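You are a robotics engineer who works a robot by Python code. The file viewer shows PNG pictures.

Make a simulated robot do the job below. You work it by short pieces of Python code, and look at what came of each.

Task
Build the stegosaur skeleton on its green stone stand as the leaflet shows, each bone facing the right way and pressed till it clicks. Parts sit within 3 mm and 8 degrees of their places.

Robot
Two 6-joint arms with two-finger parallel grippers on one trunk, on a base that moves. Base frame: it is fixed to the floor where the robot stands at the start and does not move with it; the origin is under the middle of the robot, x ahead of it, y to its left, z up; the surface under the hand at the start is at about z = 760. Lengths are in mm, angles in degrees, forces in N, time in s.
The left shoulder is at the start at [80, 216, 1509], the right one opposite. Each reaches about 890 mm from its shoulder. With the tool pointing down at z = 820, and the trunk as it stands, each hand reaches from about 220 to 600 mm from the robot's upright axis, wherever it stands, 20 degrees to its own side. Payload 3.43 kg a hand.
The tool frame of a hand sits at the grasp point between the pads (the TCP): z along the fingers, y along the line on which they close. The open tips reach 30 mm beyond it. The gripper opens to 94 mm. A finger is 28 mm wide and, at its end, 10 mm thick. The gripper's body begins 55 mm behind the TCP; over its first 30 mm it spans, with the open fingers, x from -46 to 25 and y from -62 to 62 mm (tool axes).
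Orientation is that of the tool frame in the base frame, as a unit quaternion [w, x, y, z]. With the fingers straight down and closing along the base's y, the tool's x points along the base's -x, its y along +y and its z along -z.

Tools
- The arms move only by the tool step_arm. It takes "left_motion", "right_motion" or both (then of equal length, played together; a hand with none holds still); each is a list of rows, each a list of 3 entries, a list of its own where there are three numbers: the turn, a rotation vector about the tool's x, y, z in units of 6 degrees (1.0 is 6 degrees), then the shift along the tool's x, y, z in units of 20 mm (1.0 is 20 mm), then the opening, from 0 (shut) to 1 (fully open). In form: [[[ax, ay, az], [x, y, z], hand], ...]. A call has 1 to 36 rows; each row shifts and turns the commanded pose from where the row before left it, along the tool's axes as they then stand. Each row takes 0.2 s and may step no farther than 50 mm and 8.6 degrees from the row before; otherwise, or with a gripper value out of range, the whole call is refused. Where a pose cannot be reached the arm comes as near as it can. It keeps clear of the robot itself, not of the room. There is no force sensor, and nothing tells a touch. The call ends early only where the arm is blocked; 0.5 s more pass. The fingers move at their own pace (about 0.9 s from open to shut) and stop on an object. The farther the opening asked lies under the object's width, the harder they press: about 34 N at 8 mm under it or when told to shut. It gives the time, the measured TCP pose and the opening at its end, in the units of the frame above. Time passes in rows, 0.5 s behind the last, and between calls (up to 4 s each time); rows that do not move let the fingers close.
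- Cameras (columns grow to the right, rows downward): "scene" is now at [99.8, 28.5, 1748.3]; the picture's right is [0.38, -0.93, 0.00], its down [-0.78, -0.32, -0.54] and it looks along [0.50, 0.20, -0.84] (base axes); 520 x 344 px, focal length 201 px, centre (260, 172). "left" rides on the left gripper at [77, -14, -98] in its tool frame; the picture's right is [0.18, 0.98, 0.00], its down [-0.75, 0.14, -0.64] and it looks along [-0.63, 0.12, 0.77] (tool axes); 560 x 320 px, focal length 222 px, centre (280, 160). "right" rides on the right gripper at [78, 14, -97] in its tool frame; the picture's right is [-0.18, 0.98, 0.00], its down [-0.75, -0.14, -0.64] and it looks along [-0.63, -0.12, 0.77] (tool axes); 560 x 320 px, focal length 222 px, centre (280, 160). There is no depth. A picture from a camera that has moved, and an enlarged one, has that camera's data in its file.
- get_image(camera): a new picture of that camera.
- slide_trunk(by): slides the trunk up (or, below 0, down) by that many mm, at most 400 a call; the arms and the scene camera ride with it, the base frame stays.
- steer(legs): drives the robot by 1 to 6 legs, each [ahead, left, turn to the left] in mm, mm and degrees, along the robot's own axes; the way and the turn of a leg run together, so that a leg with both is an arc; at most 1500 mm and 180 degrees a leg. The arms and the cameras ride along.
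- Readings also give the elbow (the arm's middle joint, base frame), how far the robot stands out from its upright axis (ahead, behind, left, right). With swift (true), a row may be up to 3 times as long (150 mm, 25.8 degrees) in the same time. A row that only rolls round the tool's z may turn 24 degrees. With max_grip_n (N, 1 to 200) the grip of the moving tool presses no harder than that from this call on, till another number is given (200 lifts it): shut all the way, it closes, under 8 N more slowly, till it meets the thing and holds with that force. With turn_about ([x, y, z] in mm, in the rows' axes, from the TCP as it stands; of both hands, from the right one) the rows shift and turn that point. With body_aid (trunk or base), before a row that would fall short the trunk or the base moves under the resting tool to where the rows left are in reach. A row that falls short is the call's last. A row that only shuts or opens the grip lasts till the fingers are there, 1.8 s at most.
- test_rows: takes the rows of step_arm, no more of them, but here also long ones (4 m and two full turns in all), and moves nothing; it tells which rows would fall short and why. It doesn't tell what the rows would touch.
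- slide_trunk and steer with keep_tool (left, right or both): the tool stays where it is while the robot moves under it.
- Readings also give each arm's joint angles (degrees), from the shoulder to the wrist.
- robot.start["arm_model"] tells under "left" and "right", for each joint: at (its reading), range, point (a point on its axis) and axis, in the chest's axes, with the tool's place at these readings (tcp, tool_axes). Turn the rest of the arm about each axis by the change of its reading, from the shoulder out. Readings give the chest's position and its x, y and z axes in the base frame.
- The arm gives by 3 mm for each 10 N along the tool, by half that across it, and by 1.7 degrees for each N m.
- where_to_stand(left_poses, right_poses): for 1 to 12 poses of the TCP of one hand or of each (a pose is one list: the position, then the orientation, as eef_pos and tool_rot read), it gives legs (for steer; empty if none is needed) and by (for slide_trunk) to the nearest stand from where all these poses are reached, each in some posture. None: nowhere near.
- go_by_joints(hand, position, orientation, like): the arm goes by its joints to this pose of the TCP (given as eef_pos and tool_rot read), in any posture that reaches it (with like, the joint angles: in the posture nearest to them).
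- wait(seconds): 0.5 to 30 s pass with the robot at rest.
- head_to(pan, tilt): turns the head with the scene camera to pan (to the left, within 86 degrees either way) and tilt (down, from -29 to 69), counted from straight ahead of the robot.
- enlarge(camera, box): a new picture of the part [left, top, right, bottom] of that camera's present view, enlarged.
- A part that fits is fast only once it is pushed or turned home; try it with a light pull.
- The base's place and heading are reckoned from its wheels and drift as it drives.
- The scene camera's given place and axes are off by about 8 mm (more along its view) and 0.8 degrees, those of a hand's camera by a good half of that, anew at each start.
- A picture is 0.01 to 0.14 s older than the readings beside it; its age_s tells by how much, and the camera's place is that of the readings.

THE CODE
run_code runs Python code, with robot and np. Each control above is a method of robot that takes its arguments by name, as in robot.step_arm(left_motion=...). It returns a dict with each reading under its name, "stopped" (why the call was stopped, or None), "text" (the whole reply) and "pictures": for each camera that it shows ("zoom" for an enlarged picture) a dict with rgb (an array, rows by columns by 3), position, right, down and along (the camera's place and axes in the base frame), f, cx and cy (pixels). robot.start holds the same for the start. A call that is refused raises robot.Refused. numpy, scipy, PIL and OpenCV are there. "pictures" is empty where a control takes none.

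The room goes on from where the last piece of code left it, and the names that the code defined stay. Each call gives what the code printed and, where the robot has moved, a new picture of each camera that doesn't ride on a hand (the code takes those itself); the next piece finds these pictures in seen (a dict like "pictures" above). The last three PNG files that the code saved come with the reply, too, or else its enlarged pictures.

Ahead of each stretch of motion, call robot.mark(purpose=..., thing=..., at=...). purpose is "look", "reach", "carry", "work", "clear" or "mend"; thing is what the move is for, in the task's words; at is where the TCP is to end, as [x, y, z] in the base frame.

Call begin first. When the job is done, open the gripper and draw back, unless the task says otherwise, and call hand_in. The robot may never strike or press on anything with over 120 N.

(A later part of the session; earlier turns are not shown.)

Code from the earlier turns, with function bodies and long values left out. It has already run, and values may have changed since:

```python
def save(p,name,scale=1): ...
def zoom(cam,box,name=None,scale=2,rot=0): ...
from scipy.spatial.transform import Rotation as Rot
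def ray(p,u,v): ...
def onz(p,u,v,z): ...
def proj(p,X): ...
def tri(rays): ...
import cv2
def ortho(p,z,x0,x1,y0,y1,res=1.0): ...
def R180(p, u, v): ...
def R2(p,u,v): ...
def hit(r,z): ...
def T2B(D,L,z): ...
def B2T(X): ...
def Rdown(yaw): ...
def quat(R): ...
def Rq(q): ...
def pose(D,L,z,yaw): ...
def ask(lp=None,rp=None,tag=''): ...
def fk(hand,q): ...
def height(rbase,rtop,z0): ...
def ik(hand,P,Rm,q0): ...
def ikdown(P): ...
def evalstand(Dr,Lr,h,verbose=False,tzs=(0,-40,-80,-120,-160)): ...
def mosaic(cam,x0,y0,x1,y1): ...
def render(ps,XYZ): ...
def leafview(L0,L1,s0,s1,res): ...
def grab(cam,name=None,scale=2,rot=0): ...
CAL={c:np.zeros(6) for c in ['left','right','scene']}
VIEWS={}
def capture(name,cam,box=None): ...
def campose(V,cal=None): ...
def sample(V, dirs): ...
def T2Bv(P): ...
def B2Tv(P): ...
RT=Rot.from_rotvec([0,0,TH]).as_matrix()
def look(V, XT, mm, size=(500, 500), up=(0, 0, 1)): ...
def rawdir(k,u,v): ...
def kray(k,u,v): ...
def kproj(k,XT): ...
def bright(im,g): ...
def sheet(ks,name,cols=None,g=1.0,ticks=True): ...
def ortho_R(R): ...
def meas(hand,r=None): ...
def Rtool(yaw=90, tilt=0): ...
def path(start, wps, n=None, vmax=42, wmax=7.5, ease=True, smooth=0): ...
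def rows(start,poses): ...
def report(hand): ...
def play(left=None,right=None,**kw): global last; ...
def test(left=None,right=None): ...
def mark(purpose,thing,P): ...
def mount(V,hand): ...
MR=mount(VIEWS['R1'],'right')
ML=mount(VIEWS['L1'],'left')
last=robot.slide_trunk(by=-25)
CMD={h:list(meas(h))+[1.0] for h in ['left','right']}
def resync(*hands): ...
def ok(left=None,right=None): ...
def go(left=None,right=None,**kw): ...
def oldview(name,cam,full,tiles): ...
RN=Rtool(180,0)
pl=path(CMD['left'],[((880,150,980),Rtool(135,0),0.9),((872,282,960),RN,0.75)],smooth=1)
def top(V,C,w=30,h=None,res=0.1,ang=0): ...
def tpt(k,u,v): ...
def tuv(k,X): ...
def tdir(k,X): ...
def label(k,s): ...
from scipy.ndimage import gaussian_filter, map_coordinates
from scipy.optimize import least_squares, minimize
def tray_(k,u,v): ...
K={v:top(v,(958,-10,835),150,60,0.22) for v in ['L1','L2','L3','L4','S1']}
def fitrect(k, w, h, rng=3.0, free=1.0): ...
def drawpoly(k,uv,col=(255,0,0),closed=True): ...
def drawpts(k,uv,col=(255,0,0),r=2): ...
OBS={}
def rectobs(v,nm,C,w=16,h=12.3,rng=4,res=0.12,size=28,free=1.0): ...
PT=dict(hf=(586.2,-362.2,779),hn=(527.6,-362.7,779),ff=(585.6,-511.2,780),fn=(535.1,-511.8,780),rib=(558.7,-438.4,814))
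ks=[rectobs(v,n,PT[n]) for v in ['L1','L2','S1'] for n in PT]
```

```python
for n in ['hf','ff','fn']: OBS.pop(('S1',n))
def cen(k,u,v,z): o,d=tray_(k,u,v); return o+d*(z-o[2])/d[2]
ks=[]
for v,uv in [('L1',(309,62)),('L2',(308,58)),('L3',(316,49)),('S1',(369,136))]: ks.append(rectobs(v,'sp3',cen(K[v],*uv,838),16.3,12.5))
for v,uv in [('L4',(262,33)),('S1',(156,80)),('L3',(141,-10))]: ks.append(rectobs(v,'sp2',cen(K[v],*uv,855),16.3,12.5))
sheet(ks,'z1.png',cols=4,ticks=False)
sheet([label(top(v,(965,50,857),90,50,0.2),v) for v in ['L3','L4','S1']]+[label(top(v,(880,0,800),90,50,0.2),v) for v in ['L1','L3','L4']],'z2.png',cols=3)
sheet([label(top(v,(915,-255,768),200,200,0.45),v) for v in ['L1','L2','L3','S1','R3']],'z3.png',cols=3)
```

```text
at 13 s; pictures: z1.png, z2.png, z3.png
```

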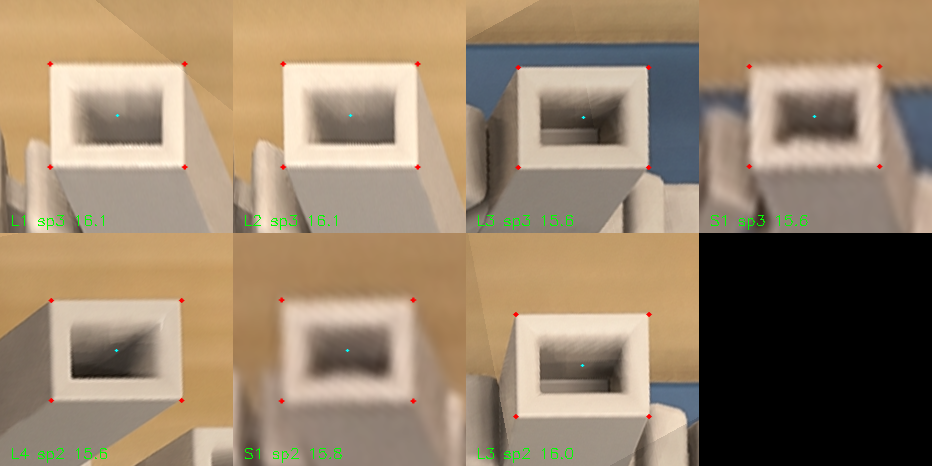

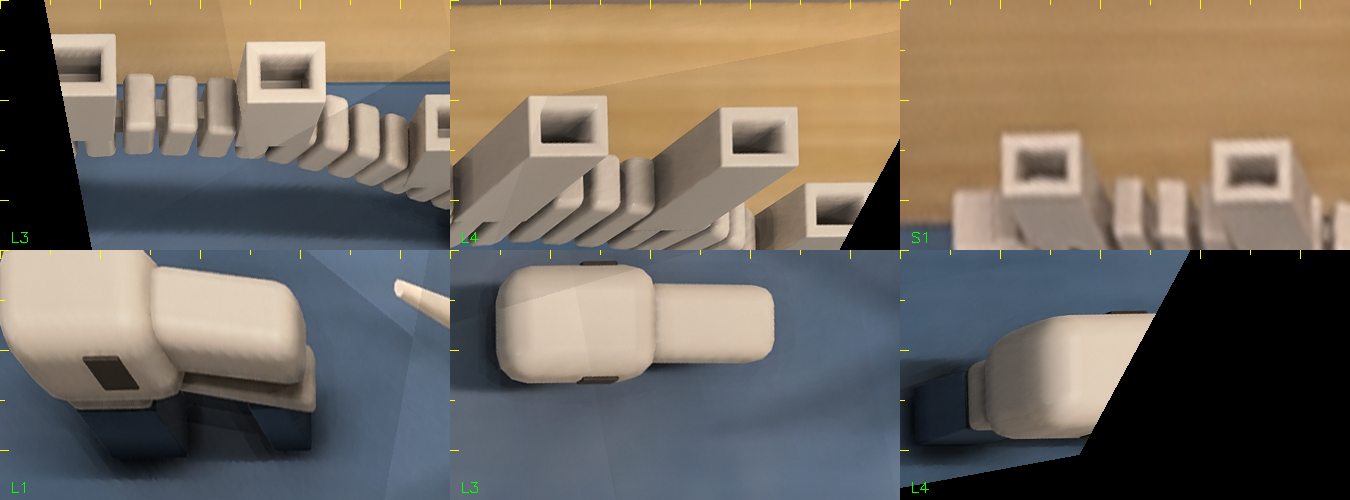

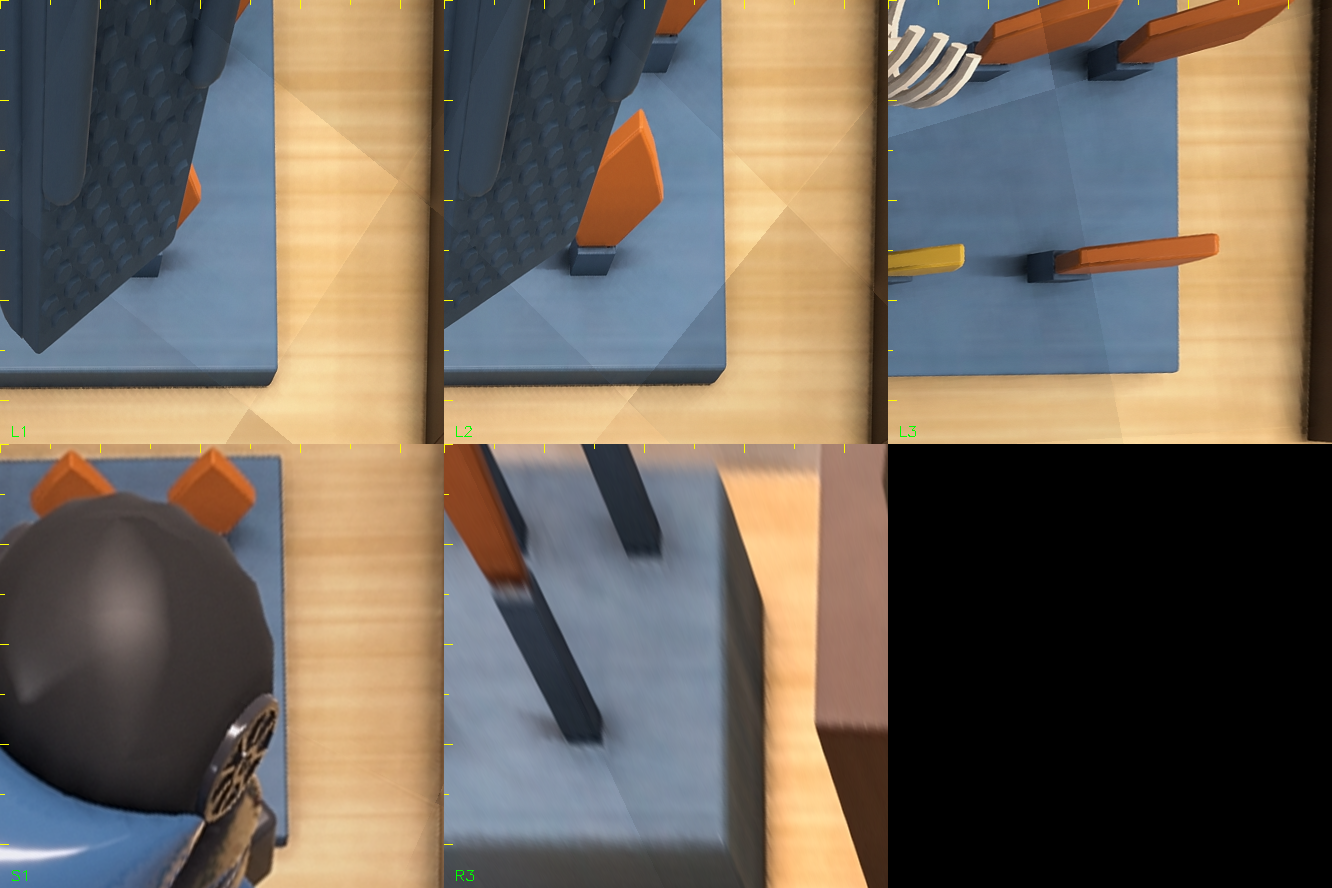

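```python
for v,uv in [('L4',(118,126)),('S1',(142,165))]: rectobs(v,'sp1',cen(top(v,(965,50,857),90,50,0.2),*uv,859),16.3,12.5)
for v,uv in [('L1',(277,368)),('L2',(282,366)),('L3',(291,371)),('S1',(288,398))]:
    k=top(v,(915,-255,768),200,200,0.45); OBS[(v,'trayFR')]=tdir(k,tpt(k,*uv))
KS={v:look(v,(880,-82,808),80,(400,400)) for v in ['L1','L2','L3','S1','R3']}
sheet([label(KS[v],v) for v in KS],'z1.png',cols=3)
KR={v:look(v,(966,-105,820),100,(400,400)) for v in ['L1','L2','L3','S1','R3']}
sheet([label(KR[v],v) for v in KR],'z2.png',cols=3)
KP={}
for v in ['L3','S1','R3']: KP[v,'tp']=look(v,(556,-217,853),30,(300,300))
for v in ['L1','L2','S1','R3']: KP[v,'hp']=look(v,(561,-590,831),30,(300,300))
sheet([label(KP[v],str(v)) for v in KP],'z3.png',cols=4,g=0.6)
```

```text
at 13 s; pictures: z1.png, z2.png, z3.png
```

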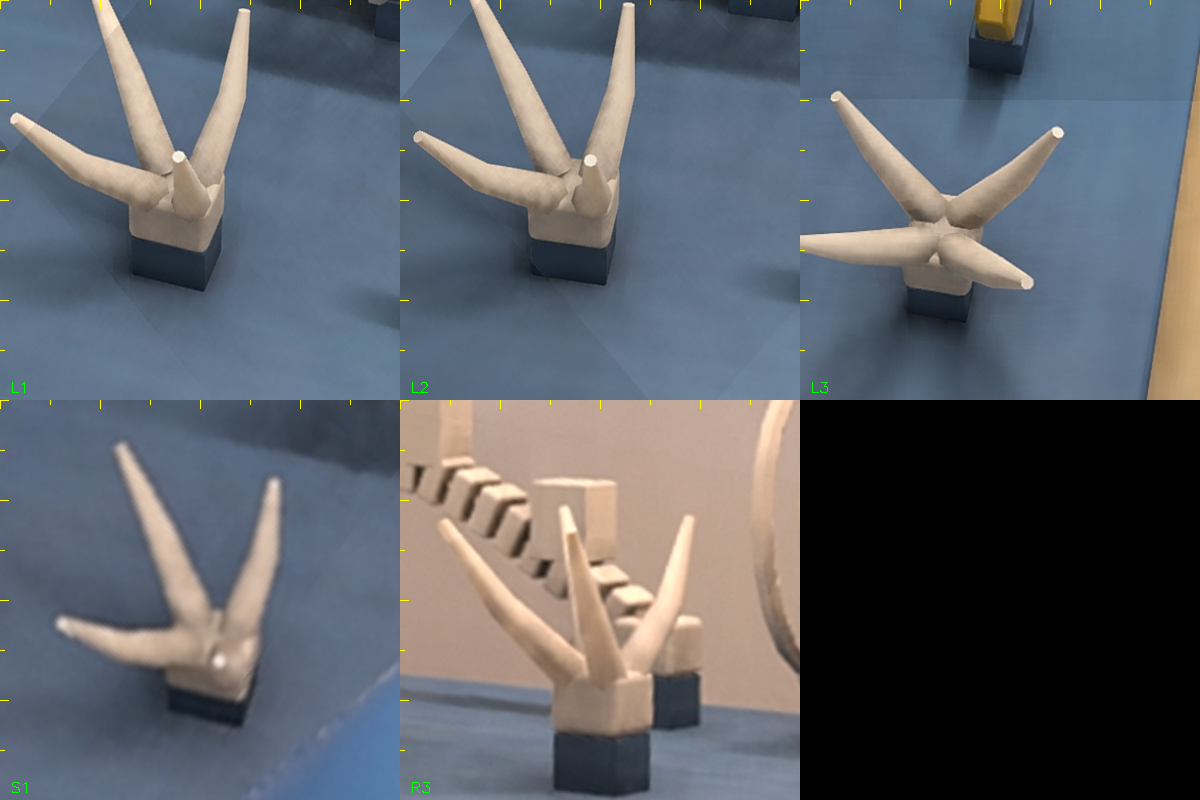

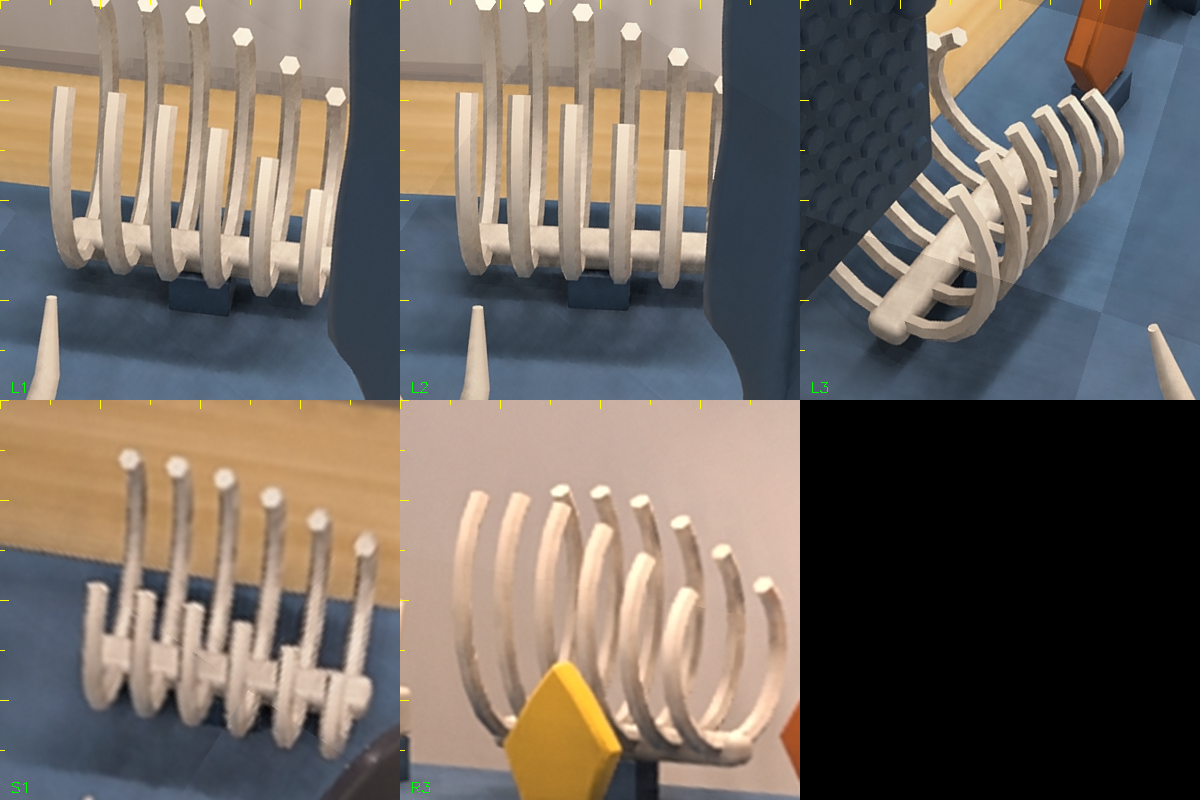

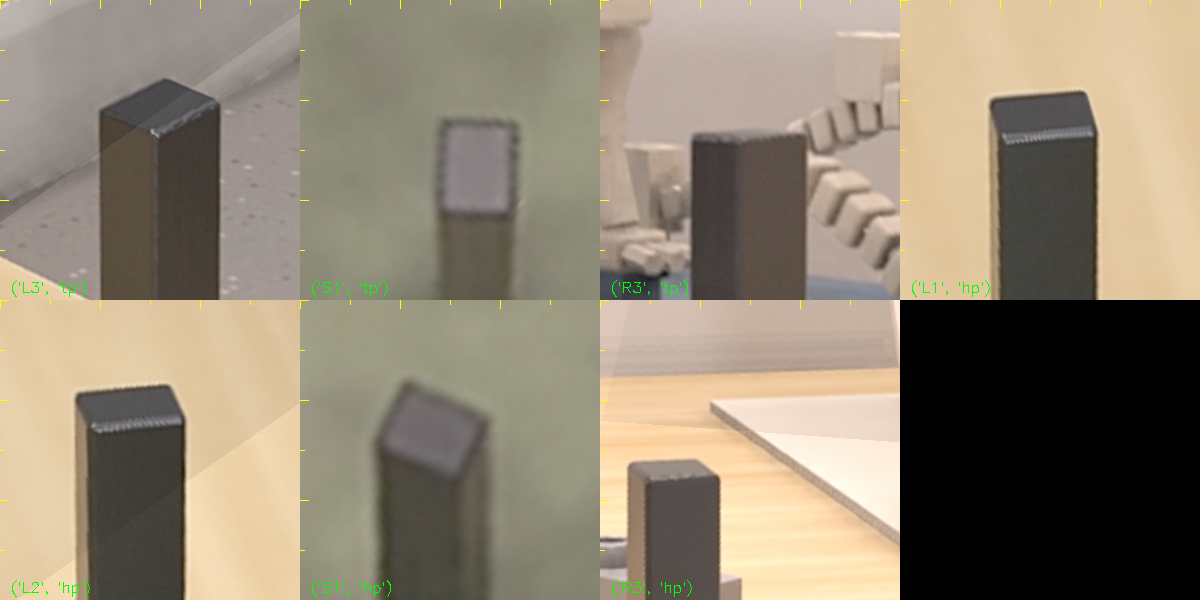

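```python
def add(k,nm,u,v): OBS[(k['V']['name'],nm)]=rawdir(k,u,v)
for v,d in dict(L1=dict(sNL=(16,118),sNR=(179,157),sFR=(244,12)),L2=dict(sNL=(18,136),sNR=(190,160),sFR=(229,6)),L3=dict(sNL=(227,284),sNR=(258,132),sFR=(36,96)),
   S1=dict(sNL=(62,224),sNR=(219,261),sFR=(275,80),sFL=(121,45)),R3=dict(sNL=(44,122),sNR=(171,131),sFR=(290,117),sFL=(164,108))).items():
    for n,uv in d.items(): add(KS[v],n,*uv)
for v,d in dict(L1=dict(r3=(196,15),r4=(243,37),r5=(290,65),r6=(336,97)),L2=dict(r3=(183,13),r4=(231,32),r5=(278,57)),L3=dict(r6=(156,37)),
   S1=dict(r1=(129,59),r2=(177,66),r3=(224,78),r4=(272,96),r5=(318,119),r6=(366,145)),R3=dict(r1=(160,92),r2=(200,92),r3=(240,101),r4=(281,122),r5=(322,152),r6=(364,184))).items():
    for n,uv in d.items(): add(KR[v],n,*uv)
for key,uv in {('L3','tp'):(160,107),('S1','tp'):(178,166),('R3','tp'):(149,134),('L1','hp'):(143,115),('L2','hp'):(130,107),('S1','hp'):(133,129),('R3','hp'):(74,169)}.items(): add(KP[key],key[1],*uv)
KQ={n:look('R3',PT[n],36,(360,300)) for n in PT}
sheet([label(KQ[n],n) for n in KQ],'z1.png',cols=3,g=0.55)
KH=[top('L4',(877,287,891),64,56,0.1),top('L4',(877,205,856),64,56,0.1)]
sheet(KH,'z2.png')
# finger tips in the left camera
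P4,R4=meas('left'); KF=[look('L4',P4+R4@np.array([0,s*35,30]),44,(550,550),up=(1,0,0)) for s in (1,-1)]
for k,s in zip(KF,(1,-1)): drawpoly(k,kproj(k,[P4+R4@np.array([x,s*y,30]) for x,y in [(14,34.9),(-14,34.9),(-14,44.9),(14,44.9)]]))
sheet(KF,'z3.png',g=0.7)
```

```text
at 13 s; pictures: z1.png, z2.png, z3.png
```

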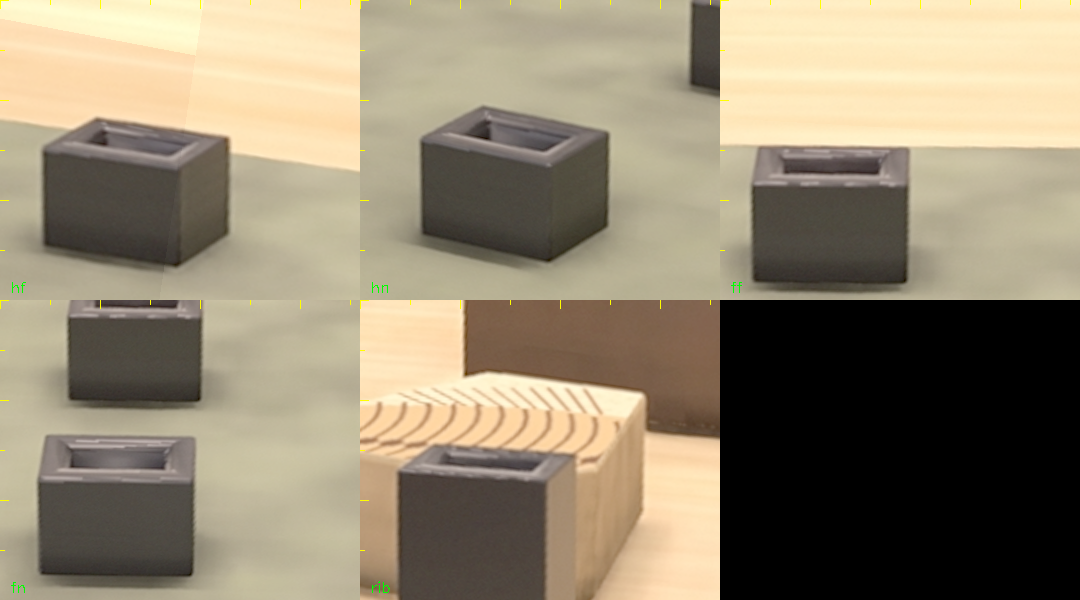

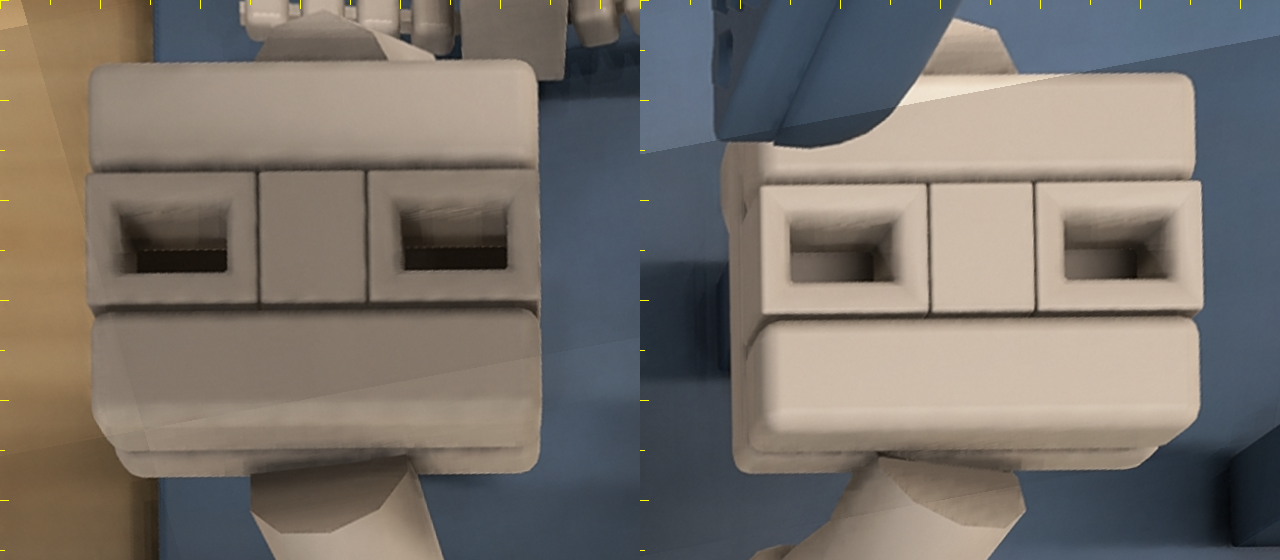

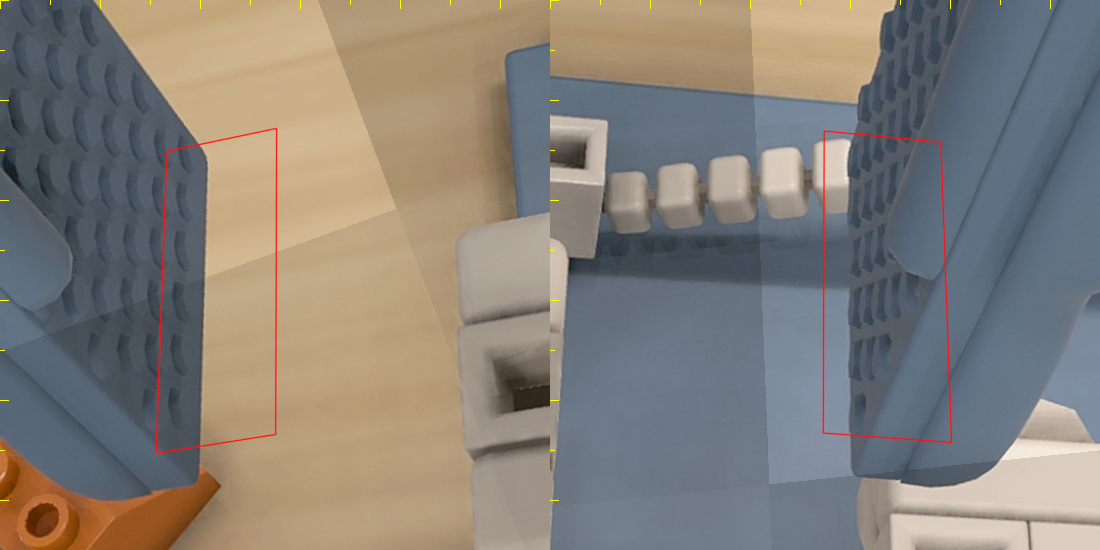

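```python
for n,uv in dict(hf=(136,143),hn=(155,135),ff=(111,166),fn=(118,158),rib=(128,164)).items(): add(KQ[n],n,*uv)
OBS[('L4','hindC')]=tdir(KH[0],tpt(KH[0],313,237)); OBS[('L4','frontC')]=tdir(KH[1],tpt(KH[1],342,248))
k=look('R4',(873,281,910),130,(700,600))
KH4=look('R4',(873,281,905),100,(700,600)); KH5=look('R4',(875,203,856),100,(700,600)); sheet([KH4,KH5],'z2.png')
KF={}
for v,w in [('L3',93.9),('L4',69.8)]:
    P,R=meas('left',VIEWS[v]['read'])
    for s in (1,-1): KF[v,s]=look(v,P+R@np.array([0,s*(w/2+4),30]),32,(400,480),up=R@np.array([-1,0,0]))
sheet([label(KF[k],str(k)) for k in KF],'z1.png',cols=2,g=0.7)
```

```text
at 13 s; pictures: z2.png, z1.png
```

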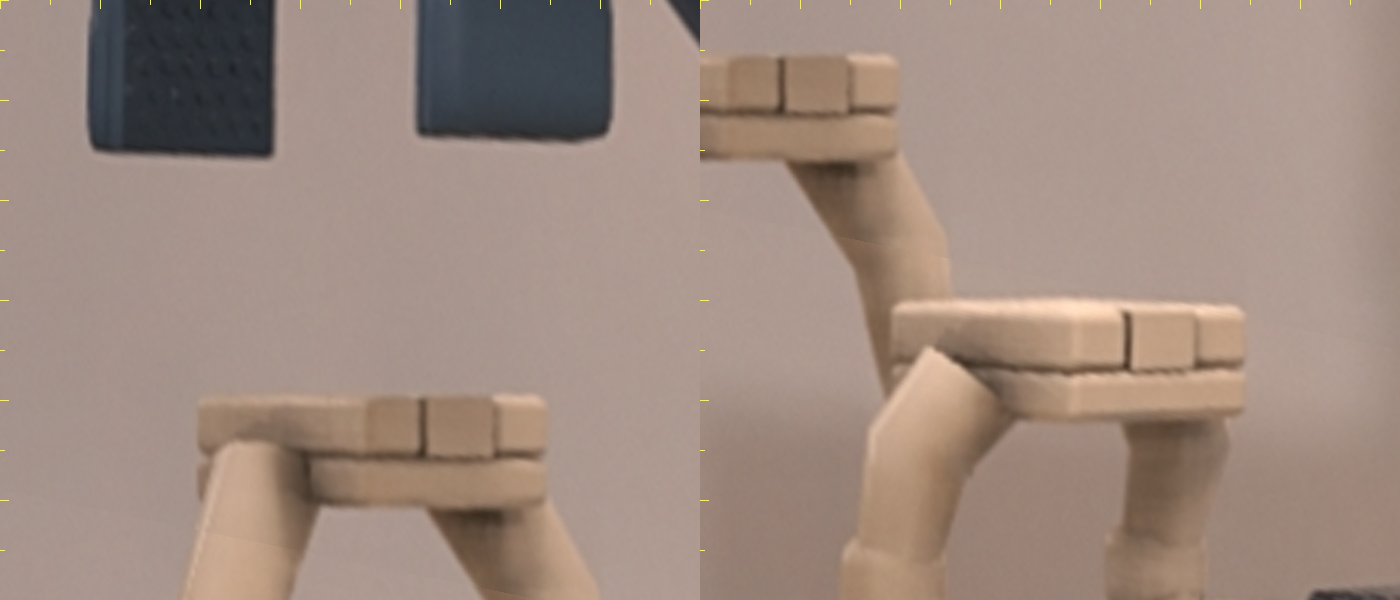

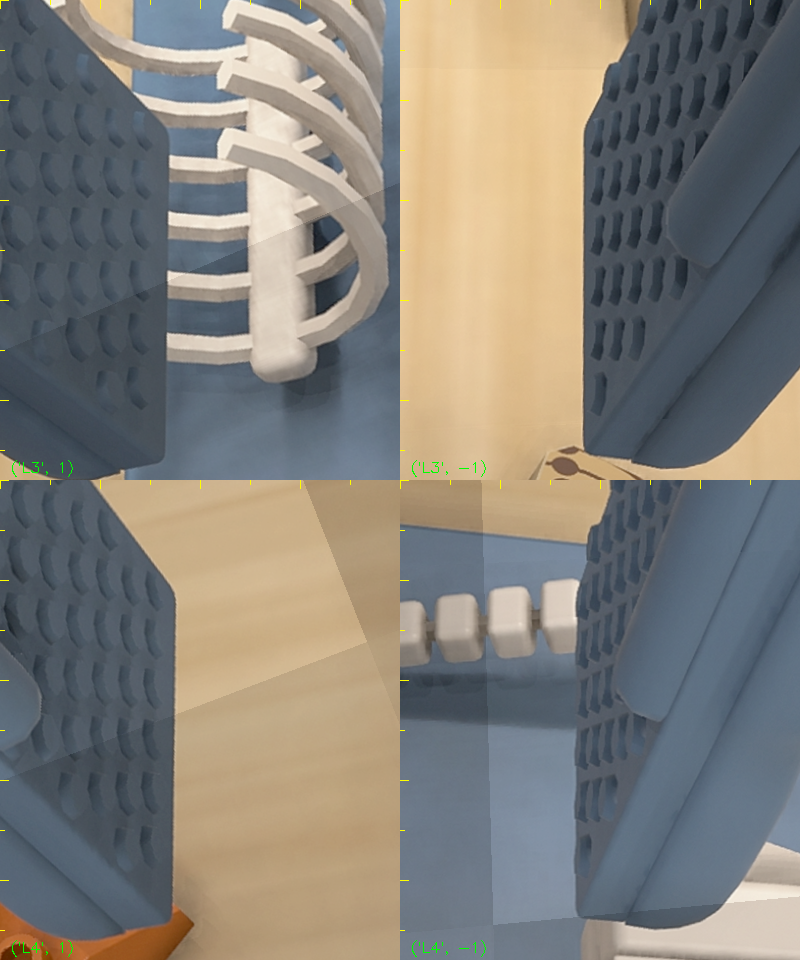

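```python
np.set_printoptions(precision=2,suppress=True,linewidth=160)
FO={('L3',1,'far'):(168,127),('L3',1,'near'):(165,462),('L3',-1,'far'):(184,124),('L3',-1,'near'):(184,456),('L4',1,'far'):(175,114),('L4',1,'near'):(173,443),('L4',-1,'far'):(178,110),('L4',-1,'near'):(176,438)}
FD={k:rawdir(KF[k[0],k[1]],*uv) for k,uv in FO.items()}
for v in ['L1','L2','L3','L4']: m=mount(VIEWS[v],'left'); print(v,m[0],np.degrees(Rot.from_matrix(ML[1].T@m[1]).as_rotvec()))
ms=[mount(VIEWS[v],'left') for v in ['L1','L2','L3','L4']]
ML=(np.mean([m[0] for m in ms],0),ortho_R(np.mean([m[1] for m in ms],0)))
for s in (1,-1):
    for c in ('far','near'):
        print(s,c,tri([(ML[0]-np.array([0,s*w/2,0]),ML[1]@FD[v,s,c]) for v,w in [('L3',93.9),('L4',69.8)]]))
add(KH4,'hindC',374,396); add(KH5,'frontC',369,303)
def bundle(views,cams=('left','right','scene'),sig_view=(0.4,0.05),extra=None,verbose=True,init=None):
    obs=[(v,n,d) for (v,n),d in OBS.items() if v in views]
    from collections import Counter
    cnt=Counter(n for v,n,d in obs); obs=[o for o in obs if cnt[o[1]]>1]
    names=sorted({o[1] for o in obs}); ni={n:i for i,n in enumerate(names)}; vi={v:i for i,v in enumerate(views)}
    def pose(v,c,adj):
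        V=VIEWS[v]; cc=c[cams.index(V['cam'])]; a=adj[vi[v]]
        return V['o']+V['R']@(cc[:3]+a[:3]), V['R']@Rot.from_rotvec(cc[3:]).as_matrix()@Rot.from_rotvec(a[3:]).as_matrix()
    def unpack(x): return x[:6*len(cams)].reshape(-1,6),x[6*len(cams):6*len(cams)+6*len(views)].reshape(-1,6),x[6*len(cams)+6*len(views):].reshape(-1,3)
    c0=np.array([CAL[c] for c in cams]); a0=np.zeros((len(views),6))
    X0=np.array([tri([(pose(v,c0,a0)[0],pose(v,c0,a0)[1]@d) for v,m,d in obs if m==n])[0] for n in names])
    def resid(x,raw=False):
        c,adj,X=unpack(x); ps={v:pose(v,c,adj) for v in views}; r=[]; rr=[]
        for v,n,d in obs:
            o,R=ps[v]; q=(X[ni[n]]-o)@R; dist=np.linalg.norm(q); e=q-d*dist; rr.append(np.linalg.norm(e)); r.append(e/(0.1+dist*0.0005))
        if raw: return rr
        for i,cn in enumerate(cams):
            s=(8,0.8) if cn=='scene' else (5,0.5); r.append(c[i,:3]/s[0]); r.append(np.degrees(c[i,3:])/s[1])
        r.append(adj[:,:3].ravel()/sig_view[0]); r.append(np.degrees(adj[:,3:]).ravel()/sig_view[1])
        if extra: r.append(extra(dict(zip(cams,c)),{n:B2Tv(X[ni[n]]) for n in names}))
        return np.concatenate(r)
    s=least_squares(resid,np.r_[c0.ravel(),a0.ravel(),X0.ravel()],loss='soft_l1',f_scale=2,x_scale='jac')
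    c,adj,X=unpack(s.x); cov=np.linalg.inv(s.jac.T@s.jac); sd=np.sqrt(np.diag(cov))
    if verbose:
        print('cost',s.cost,len(obs))
        for i,cn in enumerate(cams): print(cn,c[i,:3],np.degrees(c[i,3:]),'sd',sd[6*i:6*i+3],np.degrees(sd[6*i+3:6*i+6]))
        for v in views: print(v,adj[vi[v],:3],np.degrees(adj[vi[v],3:]))
        rr=resid(s.x,True)
        for n in names: print(n,B2Tv(X[ni[n]]),{v:round(float(e),1) for (v,m,d),e in zip(obs,rr) if m==n})
    return dict(zip(cams,c)),dict(zip(views,adj)),{n:B2Tv(X[ni[n]]) for n in names}
cal,adj,XS=bundle(['L1','L2','L3','L4','R3','R4','S1'])
print('left cam offset in tool',ML[1]@cal['left'][:3])
```

```text
L1 [ 77.3  -13.48 -97.56] [0. 0. 0.]
L2 [ 75.71 -15.24 -97.11] [0.08 0.2  0.05]
L3 [ 77.54 -13.64 -96.65] [0.05 0.12 0.09]
L4 [ 76.51 -14.15 -97.78] [0.11 0.24 0.16]
1 far (array([-5.58,  1.68, 20.36]), [np.float64(0.21481842820334465), np.float64(0.21481842820334474)])
1 near (array([22.61,  1.05, 19.09]), [np.float64(0.008735918517698782), np.float64(0.00873591851769179)])
-1 far (array([-5.93, -0.74, 21.25]), [np.float64(0.035834760874234636), np.float64(0.03583476087424268)])
-1 near (array([22.53, -0.49, 19.83]), [np.float64(0.06697614265595377), np.float64(0.06697614265595943)])
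cost 17.903105059639834 78
left [-2.06 -1.44 10.75] [-0.63 -0.24 -0.3 ] sd [1.15 2.8  3.37] [0.2  0.15 0.08]
right [-4.87  7.36 -2.4 ] [-0.11  0.08 -0.51] sd [1.82 4.16 2.32] [0.15 0.12 0.2 ]
scene [-1.85  0.4  -6.18] [0.47 0.01 0.19] sd [4.38 5.26 4.4 ] [0.31 0.24 0.12]
L1 [-0.03  0.03  0.03] [-0.01  0.03 -0.05]
L2 [ 0.12 -0.22  0.15] [ 0.02 -0.    0.04]
L3 [-0.07  0.16 -0.16] [-0.02 -0.03  0.  ]
L4 [-0.03  0.02  0.03] [-0. -0.  0.]
R3 [-0.07  0.05  0.02] [-0.01 -0.01 -0.  ]
R4 [ 0.04 -0.01 -0.03] [0.01 0.01 0.  ]
S1 [-0.    0.   -0.01] [0. 0. 0.]
ff [ 591.24 -511.91  783.38] {'L1': 0.0, 'L2': 0.1, 'R3': 0.1}
fn [ 541.3  -513.05  783.26] {'L1': 0.1, 'L2': 0.1, 'R3': 0.0}
frontC [884.49 204.27 858.22] {'L4': 0.0, 'R4': 0.1}
hf [ 591.74 -361.89  783.12] {'L1': 0.0, 'L2': 0.1, 'R3': 0.1}
hindC [883.7  284.69 893.72] {'L4': 0.0, 'R4': 0.2}
hn [ 533.69 -363.12  783.1 ] {'L1': 0.1, 'L2': 0.1, 'S1': 0.4, 'R3': 0.1}
hp [ 567.98 -591.48  835.64] {'L1': 0.1, 'L2': 0.1, 'S1': 0.2, 'R3': 0.1}
r1 [995.17 -82.37 851.04] {'S1': 0.0, 'R3': 0.0}
r2 [995.28 -94.57 851.44] {'S1': 0.0, 'R3': 0.0}
r3 [ 995.44 -106.73  849.6 ] {'L1': 0.1, 'L2': 0.0, 'S1': 0.2, 'R3': 0.2}
r4 [ 995.81 -118.72  844.5 ] {'L1': 0.0, 'L2': 0.1, 'S1': 0.2, 'R3': 0.1}
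r5 [ 996.28 -130.72  837.36] {'L1': 0.1, 'L2': 0.1, 'S1': 0.2, 'R3': 0.2}
r6 [ 996.38 -142.79  829.31] {'L1': 0.1, 'L3': 0.1, 'S1': 0.3, 'R3': 0.3}
rib [ 564.46 -438.5   817.16] {'L1': 0.1, 'L2': 0.1, 'S1': 0.4, 'R3': 0.1}
sFL [909.12 -58.8  828.51] {'S1': 0.1, 'R3': 0.1}
sFR [909.22 -90.98 828.4 ] {'L1': 0.2, 'L2': 0.1, 'L3': 0.1, 'S1': 0.8, 'R3': 0.0}
sNL [866.8  -59.39 828.19] {'L1': 0.1, 'L2': 0.1, 'L3': 0.1, 'S1': 0.2, 'R3': 0.5}
sNR [867.15 -91.56 828.35] {'L1': 0.0, 'L2': 0.1, 'L3': 0.1, 'S1': 0.1, 'R3': 0.2}
sp1 [972.28  71.   852.12] {'L4': 0.0, 'S1': 0.1}
sp2 [972.94  29.19 849.  ] {'L4': 0.0, 'S1': 0.1, 'L3': 0.0}
sp3 [973.83 -12.89 828.87] {'L1': 0.1, 'L2': 0.1, 'L3': 0.0, 'S1': 0.0}
tp [ 559.81 -219.01  858.87] {'L3': 0.2, 'S1': 0.2, 'R3': 0.1}
trayFR [ 845.8  -284.86  773.04] {'L1': 0.2, 'L2': 0.2, 'L3': 0.1, 'S1': 2.5}
left cam offset in tool [-6.08 -0.96  9.17]
at 13 s; pictures: none, as the robot has not moved
```

```python
print(robot.get_image(camera='left').keys())
def fing(cal,X):
    c=cal['left']; o=ML[0]+ML[1]@c[:3]; R=ML[1]@Rot.from_rotvec(c[3:]).as_matrix(); r=[]
    for (v,s,cn),d in FD.items():
        w={'L3':93.9,'L4':69.8}[v]; p=np.array([14.1 if cn=='near' else -14.1,s*(w/2+0.8),30]); q=(p-o)@R
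        r.append((q-d*np.linalg.norm(q))/0.5)
    r.append(np.array([X['hf'][2]-X['hn'][2],X['ff'][2]-X['fn'][2],X['hf'][2]-X['ff'][2]])/0.2)
    return np.concatenate(r)
cal,adj,XS=bundle(['L1','L2','L3','L4','R3','R4','S1'],extra=fing)
print('left cam offset in tool',ML[1]@cal['left'][:3]); print(fing(cal,XS)*0.5)
CAL.update(cal)
def tcp(V,hand='left'):
    if isinstance(V,str): V=VIEWS[V]
    M=ML if hand=='left' else MR
    R=V['R']@M[1].T; return B2Tv(V['o']-R@M[0]),RT.T@R
P,R=tcp('L4'); print(P,np.degrees(Rot.from_matrix(R@RN.T).as_rotvec()),CMD['left'][0])
```

```text
dict_keys(['stopped', 'text', 'taken', 'pictures'])
cost 20.5732561062027 78
left [-1.09 -1.3  12.82] [-0.52 -0.34 -0.28] sd [0.37 0.42 0.55] [0.15 0.12 0.07]
right [-5.14  6.12 -2.1 ] [-0.05  0.02 -0.44] sd [1.59 1.37 1.88] [0.13 0.11 0.14]
scene [-3.68 -0.91 -3.87] [0.38 0.11 0.22] sd [4.16 4.79 2.45] [0.29 0.23 0.12]
L1 [-0.08  0.02  0.03] [-0.    0.03 -0.05]
L2 [ 0.08 -0.27  0.18] [ 0.02 -0.    0.04]
L3 [ 0.05  0.06 -0.28] [-0.02 -0.02 -0.01]
L4 [-0.14  0.01 -0.03] [ 0.   -0.01  0.  ]
R3 [-0.13  0.08  0.07] [-0.02 -0.04 -0.  ]
R4 [ 0.1  -0.05 -0.08] [ 0.02  0.04 -0.  ]
S1 [-0.01 -0.   -0.01] [0. 0. 0.]
ff [ 591.76 -512.06  781.66] {'L1': 0.1, 'L2': 0.1, 'R3': 0.0}
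fn [ 541.8  -513.14  781.66] {'L1': 0.1, 'L2': 0.1, 'R3': 0.0}
frontC [885.4  204.87 856.44] {'L4': 0.0, 'R4': 0.0}
hf [ 592.48 -361.92  781.63] {'L1': 0.1, 'L2': 0.1, 'R3': 0.1}
hindC [884.72 285.44 892.03] {'L4': 0.0, 'R4': 0.3}
hn [ 534.41 -363.12  781.63] {'L1': 0.1, 'L2': 0.1, 'S1': 0.3, 'R3': 0.1}
hp [ 568.48 -591.66  833.94] {'L1': 0.1, 'L2': 0.2, 'S1': 0.2, 'R3': 0.0}
r1 [995.9  -83.14 849.21] {'S1': 0.0, 'R3': 0.0}
r2 [996.   -95.33 849.59] {'S1': 0.0, 'R3': 0.0}
r3 [ 996.12 -107.47  847.7 ] {'L1': 0.1, 'L2': 0.0, 'S1': 0.2, 'R3': 0.2}
r4 [ 996.48 -119.45  842.59] {'L1': 0.0, 'L2': 0.1, 'S1': 0.2, 'R3': 0.1}
r5 [ 996.95 -131.42  835.44] {'L1': 0.0, 'L2': 0.1, 'S1': 0.2, 'R3': 0.2}
r6 [ 997.04 -143.49  827.41] {'L1': 0.1, 'L3': 0.1, 'S1': 0.4, 'R3': 0.3}
rib [ 565.16 -438.59  815.59] {'L1': 0.1, 'L2': 0.1, 'S1': 0.4, 'R3': 0.1}
sFL [909.9  -59.46 826.84] {'S1': 0.2, 'R3': 0.1}
sFR [910.   -91.61 826.71] {'L1': 0.1, 'L2': 0.1, 'L3': 0.1, 'S1': 0.7, 'R3': 0.1}
sNL [867.66 -60.   826.62] {'L1': 0.2, 'L2': 0.1, 'L3': 0.1, 'S1': 0.3, 'R3': 0.5}
sNR [867.98 -92.13 826.75] {'L1': 0.0, 'L2': 0.1, 'L3': 0.1, 'S1': 0.1, 'R3': 0.2}
sp1 [973.85  70.38 849.5 ] {'L4': 0.0, 'S1': 0.2}
sp2 [974.44  28.25 846.41] {'L4': 0.0, 'S1': 0.3, 'L3': 0.0}
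sp3 [974.75 -13.7  827.01] {'L1': 0.1, 'L2': 0.1, 'L3': 0.0, 'S1': 0.1}
tp [ 560.83 -219.04  857.54] {'L3': 0.2, 'S1': 0.2, 'R3': 0.2}
trayFR [ 846.38 -285.12  771.31] {'L1': 0.2, 'L2': 0.2, 'L3': 0.1, 'S1': 2.5}
left cam offset in tool [-7.31  0.26 10.67]
[-0.23  0.06  0.07  0.02 -0.19 -0.05  0.12  0.19  0.07  0.18 -0.1   0.03 -0.37  0.43  0.1   0.03 -0.2  -0.05  0.17  0.31  0.08  0.17 -0.2  -0.02 -0.01  0.
 -0.08]
[874.81 280.62 959.64] [-0.21  0.18 -0.13] [872. 282. 960.]
at 13 s; pictures: none, as the robot has not moved
```

```python
def quick(cam='left'):
    full=robot.get_image(camera=cam)['pictures'][cam]
    return dict(name='q',cam=cam,full=full,tiles=[],o=np.array(full['position'],float),R=ortho_R(np.stack([full['right'],full['down'],full['along']],1).astype(float)),read=last)
def now(): return tcp(quick())
def status(tag=''):
    P,R=now(); c=CMD['left']; print(tag,'tcp',P,'minus cmd',P-c[0],'rot',np.degrees(Rot.from_matrix(R@c[1].T).as_rotvec()),'w',last['left_gripper_width']); return P,R
def sync():
    P,R=now(); CMD['left']=[P,R,CMD['left'][2]]
YT,YS=0.65,1.2
sync()
Rg=Rtool(180+YT); G=np.array([884.7,285.4,900])
pl=path(CMD['left'],[(G+[0,0,28],Rg,0.68),(G,Rg,0.62)],vmax=16)
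mark('reach','hind legs',G)
go(left=pl); status()
def around(name,cam,pts,pad=14):
    V=quick(cam); o,R=campose(V); c=(T2Bv(np.array(pts,float))-o)@R; f=V['full']
    u=f['cx']+f['f']*c[:,0]/c[:,2]; v=f['cy']+f['f']*c[:,1]/c[:,2]
    x0,x1,y0,y1=u.min()-pad,u.max()+pad,v.min()-pad,v.max()+pad
    w,h=(91,52) if cam!='scene' else (86,57)
    if x1-x0<w: x0=(x0+x1-w)/2; x1=x0+w
    if y1-y0<h: y0=(y0+y1-h)/2; y1=y0+h
    return capture(name,cam,[x0,y0,x1,y1])
around('a','left',[G+[0,45,-30],G+[0,-45,-30],G+[20,0,0],G+[-30,0,-120]]); around('b','right',[G+[0,40,10],G+[0,-40,-130]])
sheet([look('a',G+[0,0,-20],110,(700,600)),look('b',G+[0,0,-50],170,(700,600))],'z1.png')
```

```text
left meas [886.02 281.49 898.8 ] err [ 1.32 -3.91 -1.2 ] rot err [0.25 0.04 0.05] w 62.4 q [93.6, 33.9, 0.0, 44.7, -0.2, -78.3, -43.5] elbow [ 667.19   68.47 1203.3 ] trunk [-815.0, 25.0]
 tcp [887.58 282.53 899.37] minus cmd [ 2.88 -2.87 -0.63] rot [ 0.33 -0.04 -0.06] w 62.4
at 14 s; pictures: scene, z1.png
```

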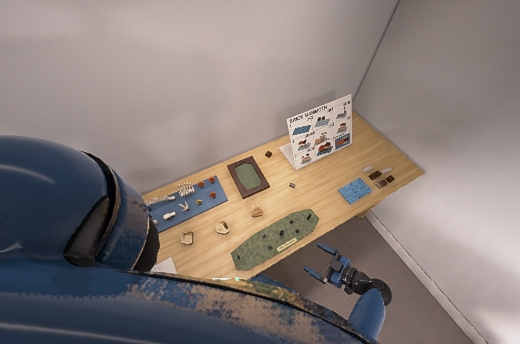

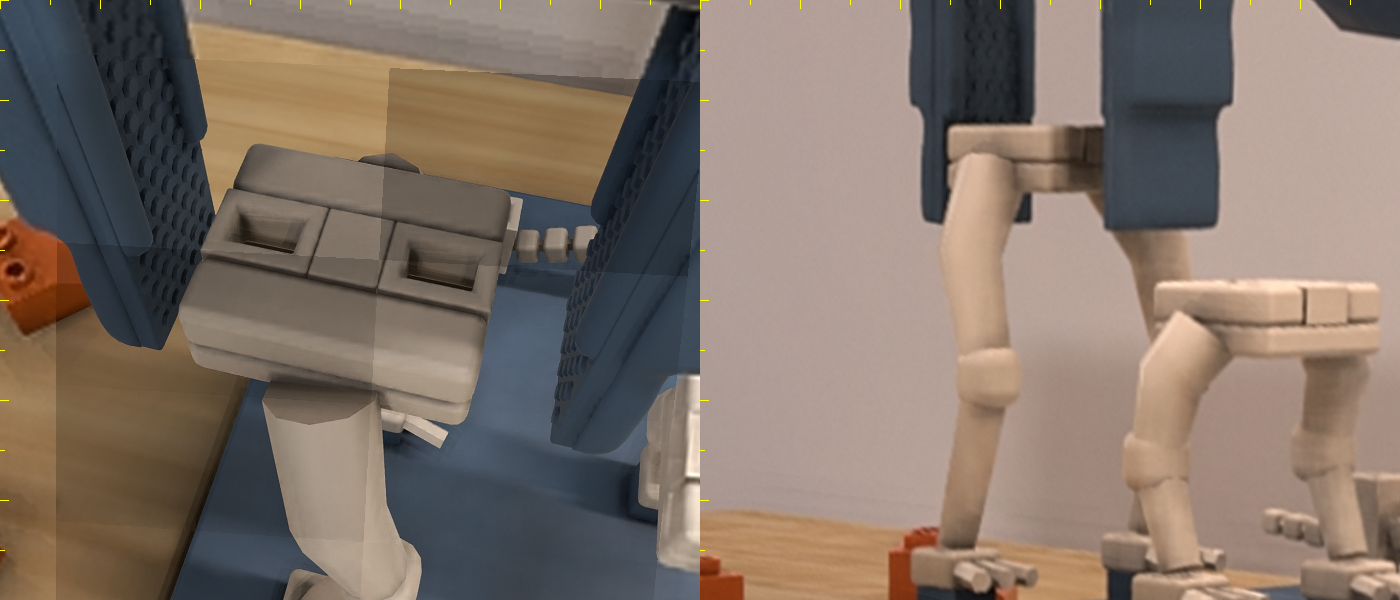

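```python
print(last['text'])
for v in ['L3','L4']: print(v,[VIEWS[v]['read'][k] for k in ['robot x, y, heading','chest position','chest axes']])
def boxpts(C,dl,dd,yaw):
    c,s=np.cos(np.radians(yaw)),np.sin(np.radians(yaw)); n=np.array([c,s,0]); t=np.array([-s,c,0])
    return np.array([np.array(C)+a*dl/2*t+b*dd/2*n for a,b in [(1,1),(-1,1),(-1,-1),(1,-1)]])
ks=[]
for v in ['L4','a']:
    k=top(v,(884.7,285.4,892),56,44,0.08); drawpoly(k,tuv(k,boxpts((884.7,285.4,892),42.4,12.4,YT))); ks.append(k)
sheet(ks,'z1.png')
for t in VIEWS['a']['tiles']: print(t['position'],t['along'],t['age_s'])
```

```text
clock: 14.4
left_eef_pos: [544.8, 753.3, 898.8]
left_tool_rot: [-0.001, -0.319, 0.948, 0.002]
left_gripper_width: 62.4
left_joint angles: [93.6, 33.9, 0.0, 44.7, -0.2, -78.3, -43.5]
left_elbow: [495.6, 451.9, 1203.3]
right_eef_pos: [602.4, -156.0, 906.4]
right_tool_rot: [0.438, -0.442, 0.738, 0.26]
right_gripper_width: 94.0
right_joint angles: [23.6, -21.4, 0.0, 94.6, 60.1, -88.7, -108.7]
right_elbow: [279.0, -137.3, 1130.5]
left joints allow a turn about the tool's z of: [120.0, -210.0]
trunk travel left (down, up): [-815.0, 25.0]
robot x, y, heading: [333.4, 30.8, -12.8]
stands out: [371.0, 383.0, 802.0, 355.0]
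chest position: [330.6, 30.2, 1483.5]
chest axes: [[0.9746, -0.2239, 0.0], [0.2239, 0.9746, -0.0001], [0.0001, 0.0001, 1.0]]
head pan, tilt: [22.2, 57.4]
L3 [[333.4, 30.8, -12.8], [331.7, 32.4, 1485.4], [[0.9746, -0.2239, 0.0], [0.2239, 0.9746, 0.0], [0.0, 0.0, 1.0]]]
L4 [[333.4, 30.8, -12.8], [331.7, 32.5, 1485.4], [[0.9746, -0.2239, -0.0001], [0.2239, 0.9746, -0.0001], [0.0001, 0.0001, 1.0]]]
[493.  697.  996.5] [ 0.43  0.48 -0.77] 0.106
[493.  697.  996.5] [ 0.43  0.48 -0.77] 0.106
[493.  697.  996.5] [ 0.43  0.48 -0.77] 0.106
[493.  697.  996.5] [ 0.43  0.48 -0.77] 0.106
[493.  697.  996.5] [ 0.43  0.48 -0.77] 0.106
[493.  697.  996.5] [ 0.43  0.48 -0.77] 0.106
[493.  697.  996.5] [ 0.43  0.48 -0.77] 0.106
[493.  697.  996.5] [ 0.43  0.48 -0.77] 0.106
at 14 s; pictures: z1.png
```

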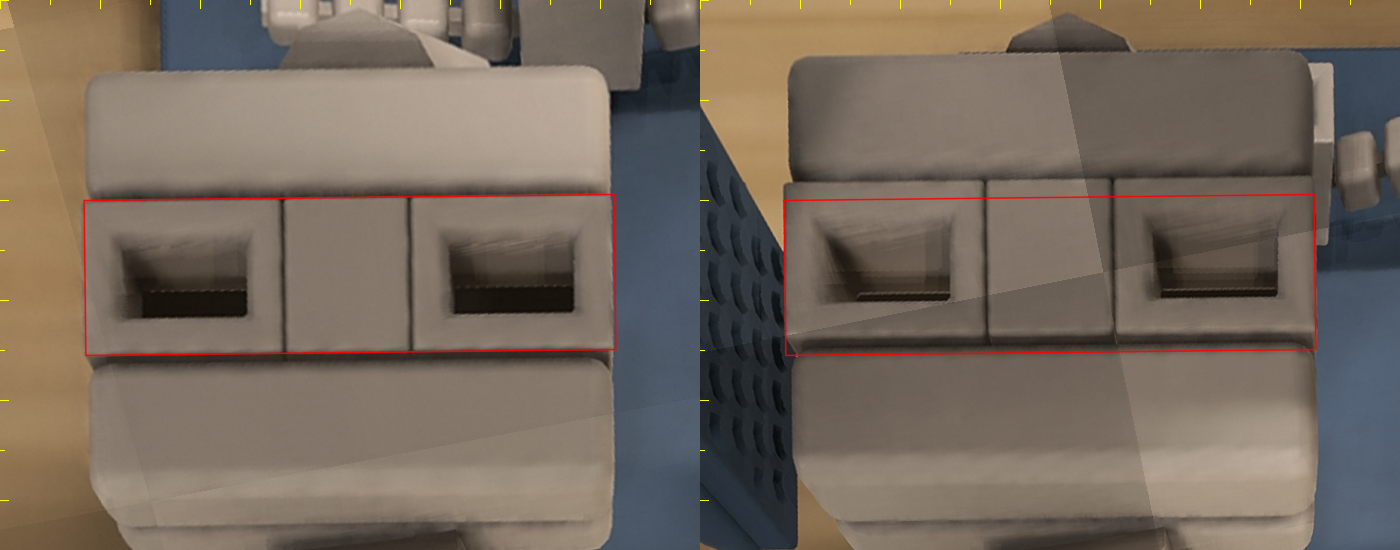

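```python
LOG=[]
def nudge(d,opening=None,n=2,rot=None,hold=0,**kw):
    P,R,o=CMD['left']; R2=R if rot is None else Rot.from_rotvec(np.radians(rot)).as_matrix()@R
    pl=path(CMD['left'],[(P+np.array(d,float),R2,o if opening is None else opening)],n=n,ease=False); pl+= [pl[-1]]*hold
    r=go(left=pl,**kw); Pn,Rn=status(); LOG.append((CMD['left'][0].copy(),meas('left')[0],Pn,last['left_joint angles'])); return r
nudge((-1.5,2.8,0),opening=0.53)
around('a','left',[G+[0,30,-8],G+[0,-30,-8],G+[20,0,-8],G+[-20,0,-8]])
k=top('a',(884.7,285.4,892),56,44,0.08); drawpoly(k,tuv(k,boxpts((884.7,285.4,892),42.4,12.4,YT)))
P,R=tcp('a'); drawpts(k,tuv(k,P+R@[0,0,P[2]-892]),(0,255,255),3); sheet([k],'z1.png')
```

```text
left meas [884.03 286.69 899.4 ] err [ 0.83 -1.51 -0.6 ] rot err [0.25 0.04 0.05] w 49.5 q [94.0, 34.3, 0.0, 43.9, -0.2, -78.0, -44.0] elbow [ 668.41   71.3  1208.1 ] trunk [-815.0, 25.0]
 tcp [885.38 286.12 899.5 ] minus cmd [ 2.18 -2.08 -0.5 ] rot [ 0.32  0.01 -0.01] w 49.5
at 15 s; pictures: scene, z1.png
```

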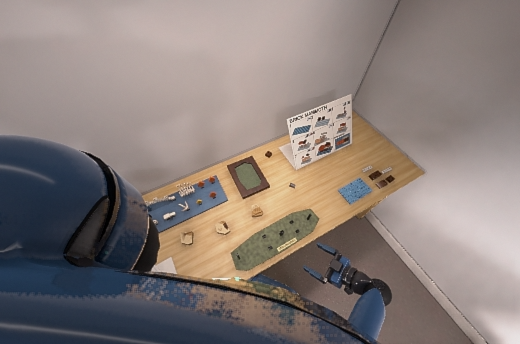

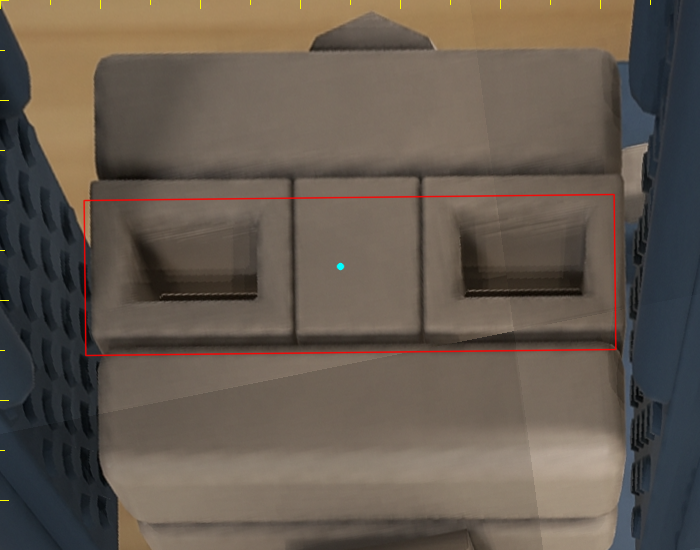

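```python
def grip(o,**kw):
    P,R,_=CMD['left']; r=go(left=[[P,R,o]],**kw); return r
mark('reach','hind legs',G)
grip(0.0); status()
around('g0','left',[G+[0,30,-8],G+[0,-30,-8],G+[20,0,-8],G+[-30,0,-120]])
mark('carry','hind legs',(563,-362,925))
P,R,o=CMD['left']
go(left=[[P+[0,0,z],R,0.0] for z in (3,8,16,28)]); status()
around('a','left',[G+[0,30,20],G+[0,-30,20],G+[20,0,20],G+[-30,0,-100]]); around('b','right',[G+[0,40,40],G+[0,-40,-130]])
sheet([look('a',G+[0,0,0],110,(700,700)),look('b',G+[0,0,-40],170,(700,700))],'z1.png')
```

```text
left meas [884.39 286.18 900.5 ] err [ 1.19 -2.02  0.5 ] rot err [0.25 0.04 0.05] w 41.7 q [94.1, 34.3, 0.0, 44.1, -0.2, -78.1, -44.0] elbow [ 666.6    71.02 1204.8 ] trunk [-815.0, 25.0]
 tcp [884.46 287.31 899.47] minus cmd [ 1.26 -0.89 -0.53] rot [0.24 0.01 0.01] w 41.7
left meas [882.5  285.46 928.6 ] err [-0.7  -2.74  0.6 ] rot err [0.25 0.04 0.05] w 41.7 q [94.0, 31.9, 0.0, 53.5, -0.2, -85.1, -43.9] elbow [ 658.49   64.95 1194.5 ] trunk [-815.0, 25.0]
 tcp [882.94 284.69 928.15] minus cmd [-0.26 -3.51  0.15] rot [ 0.29 -0.03 -0.  ] w 41.7
at 17 s; pictures: scene, z1.png
```

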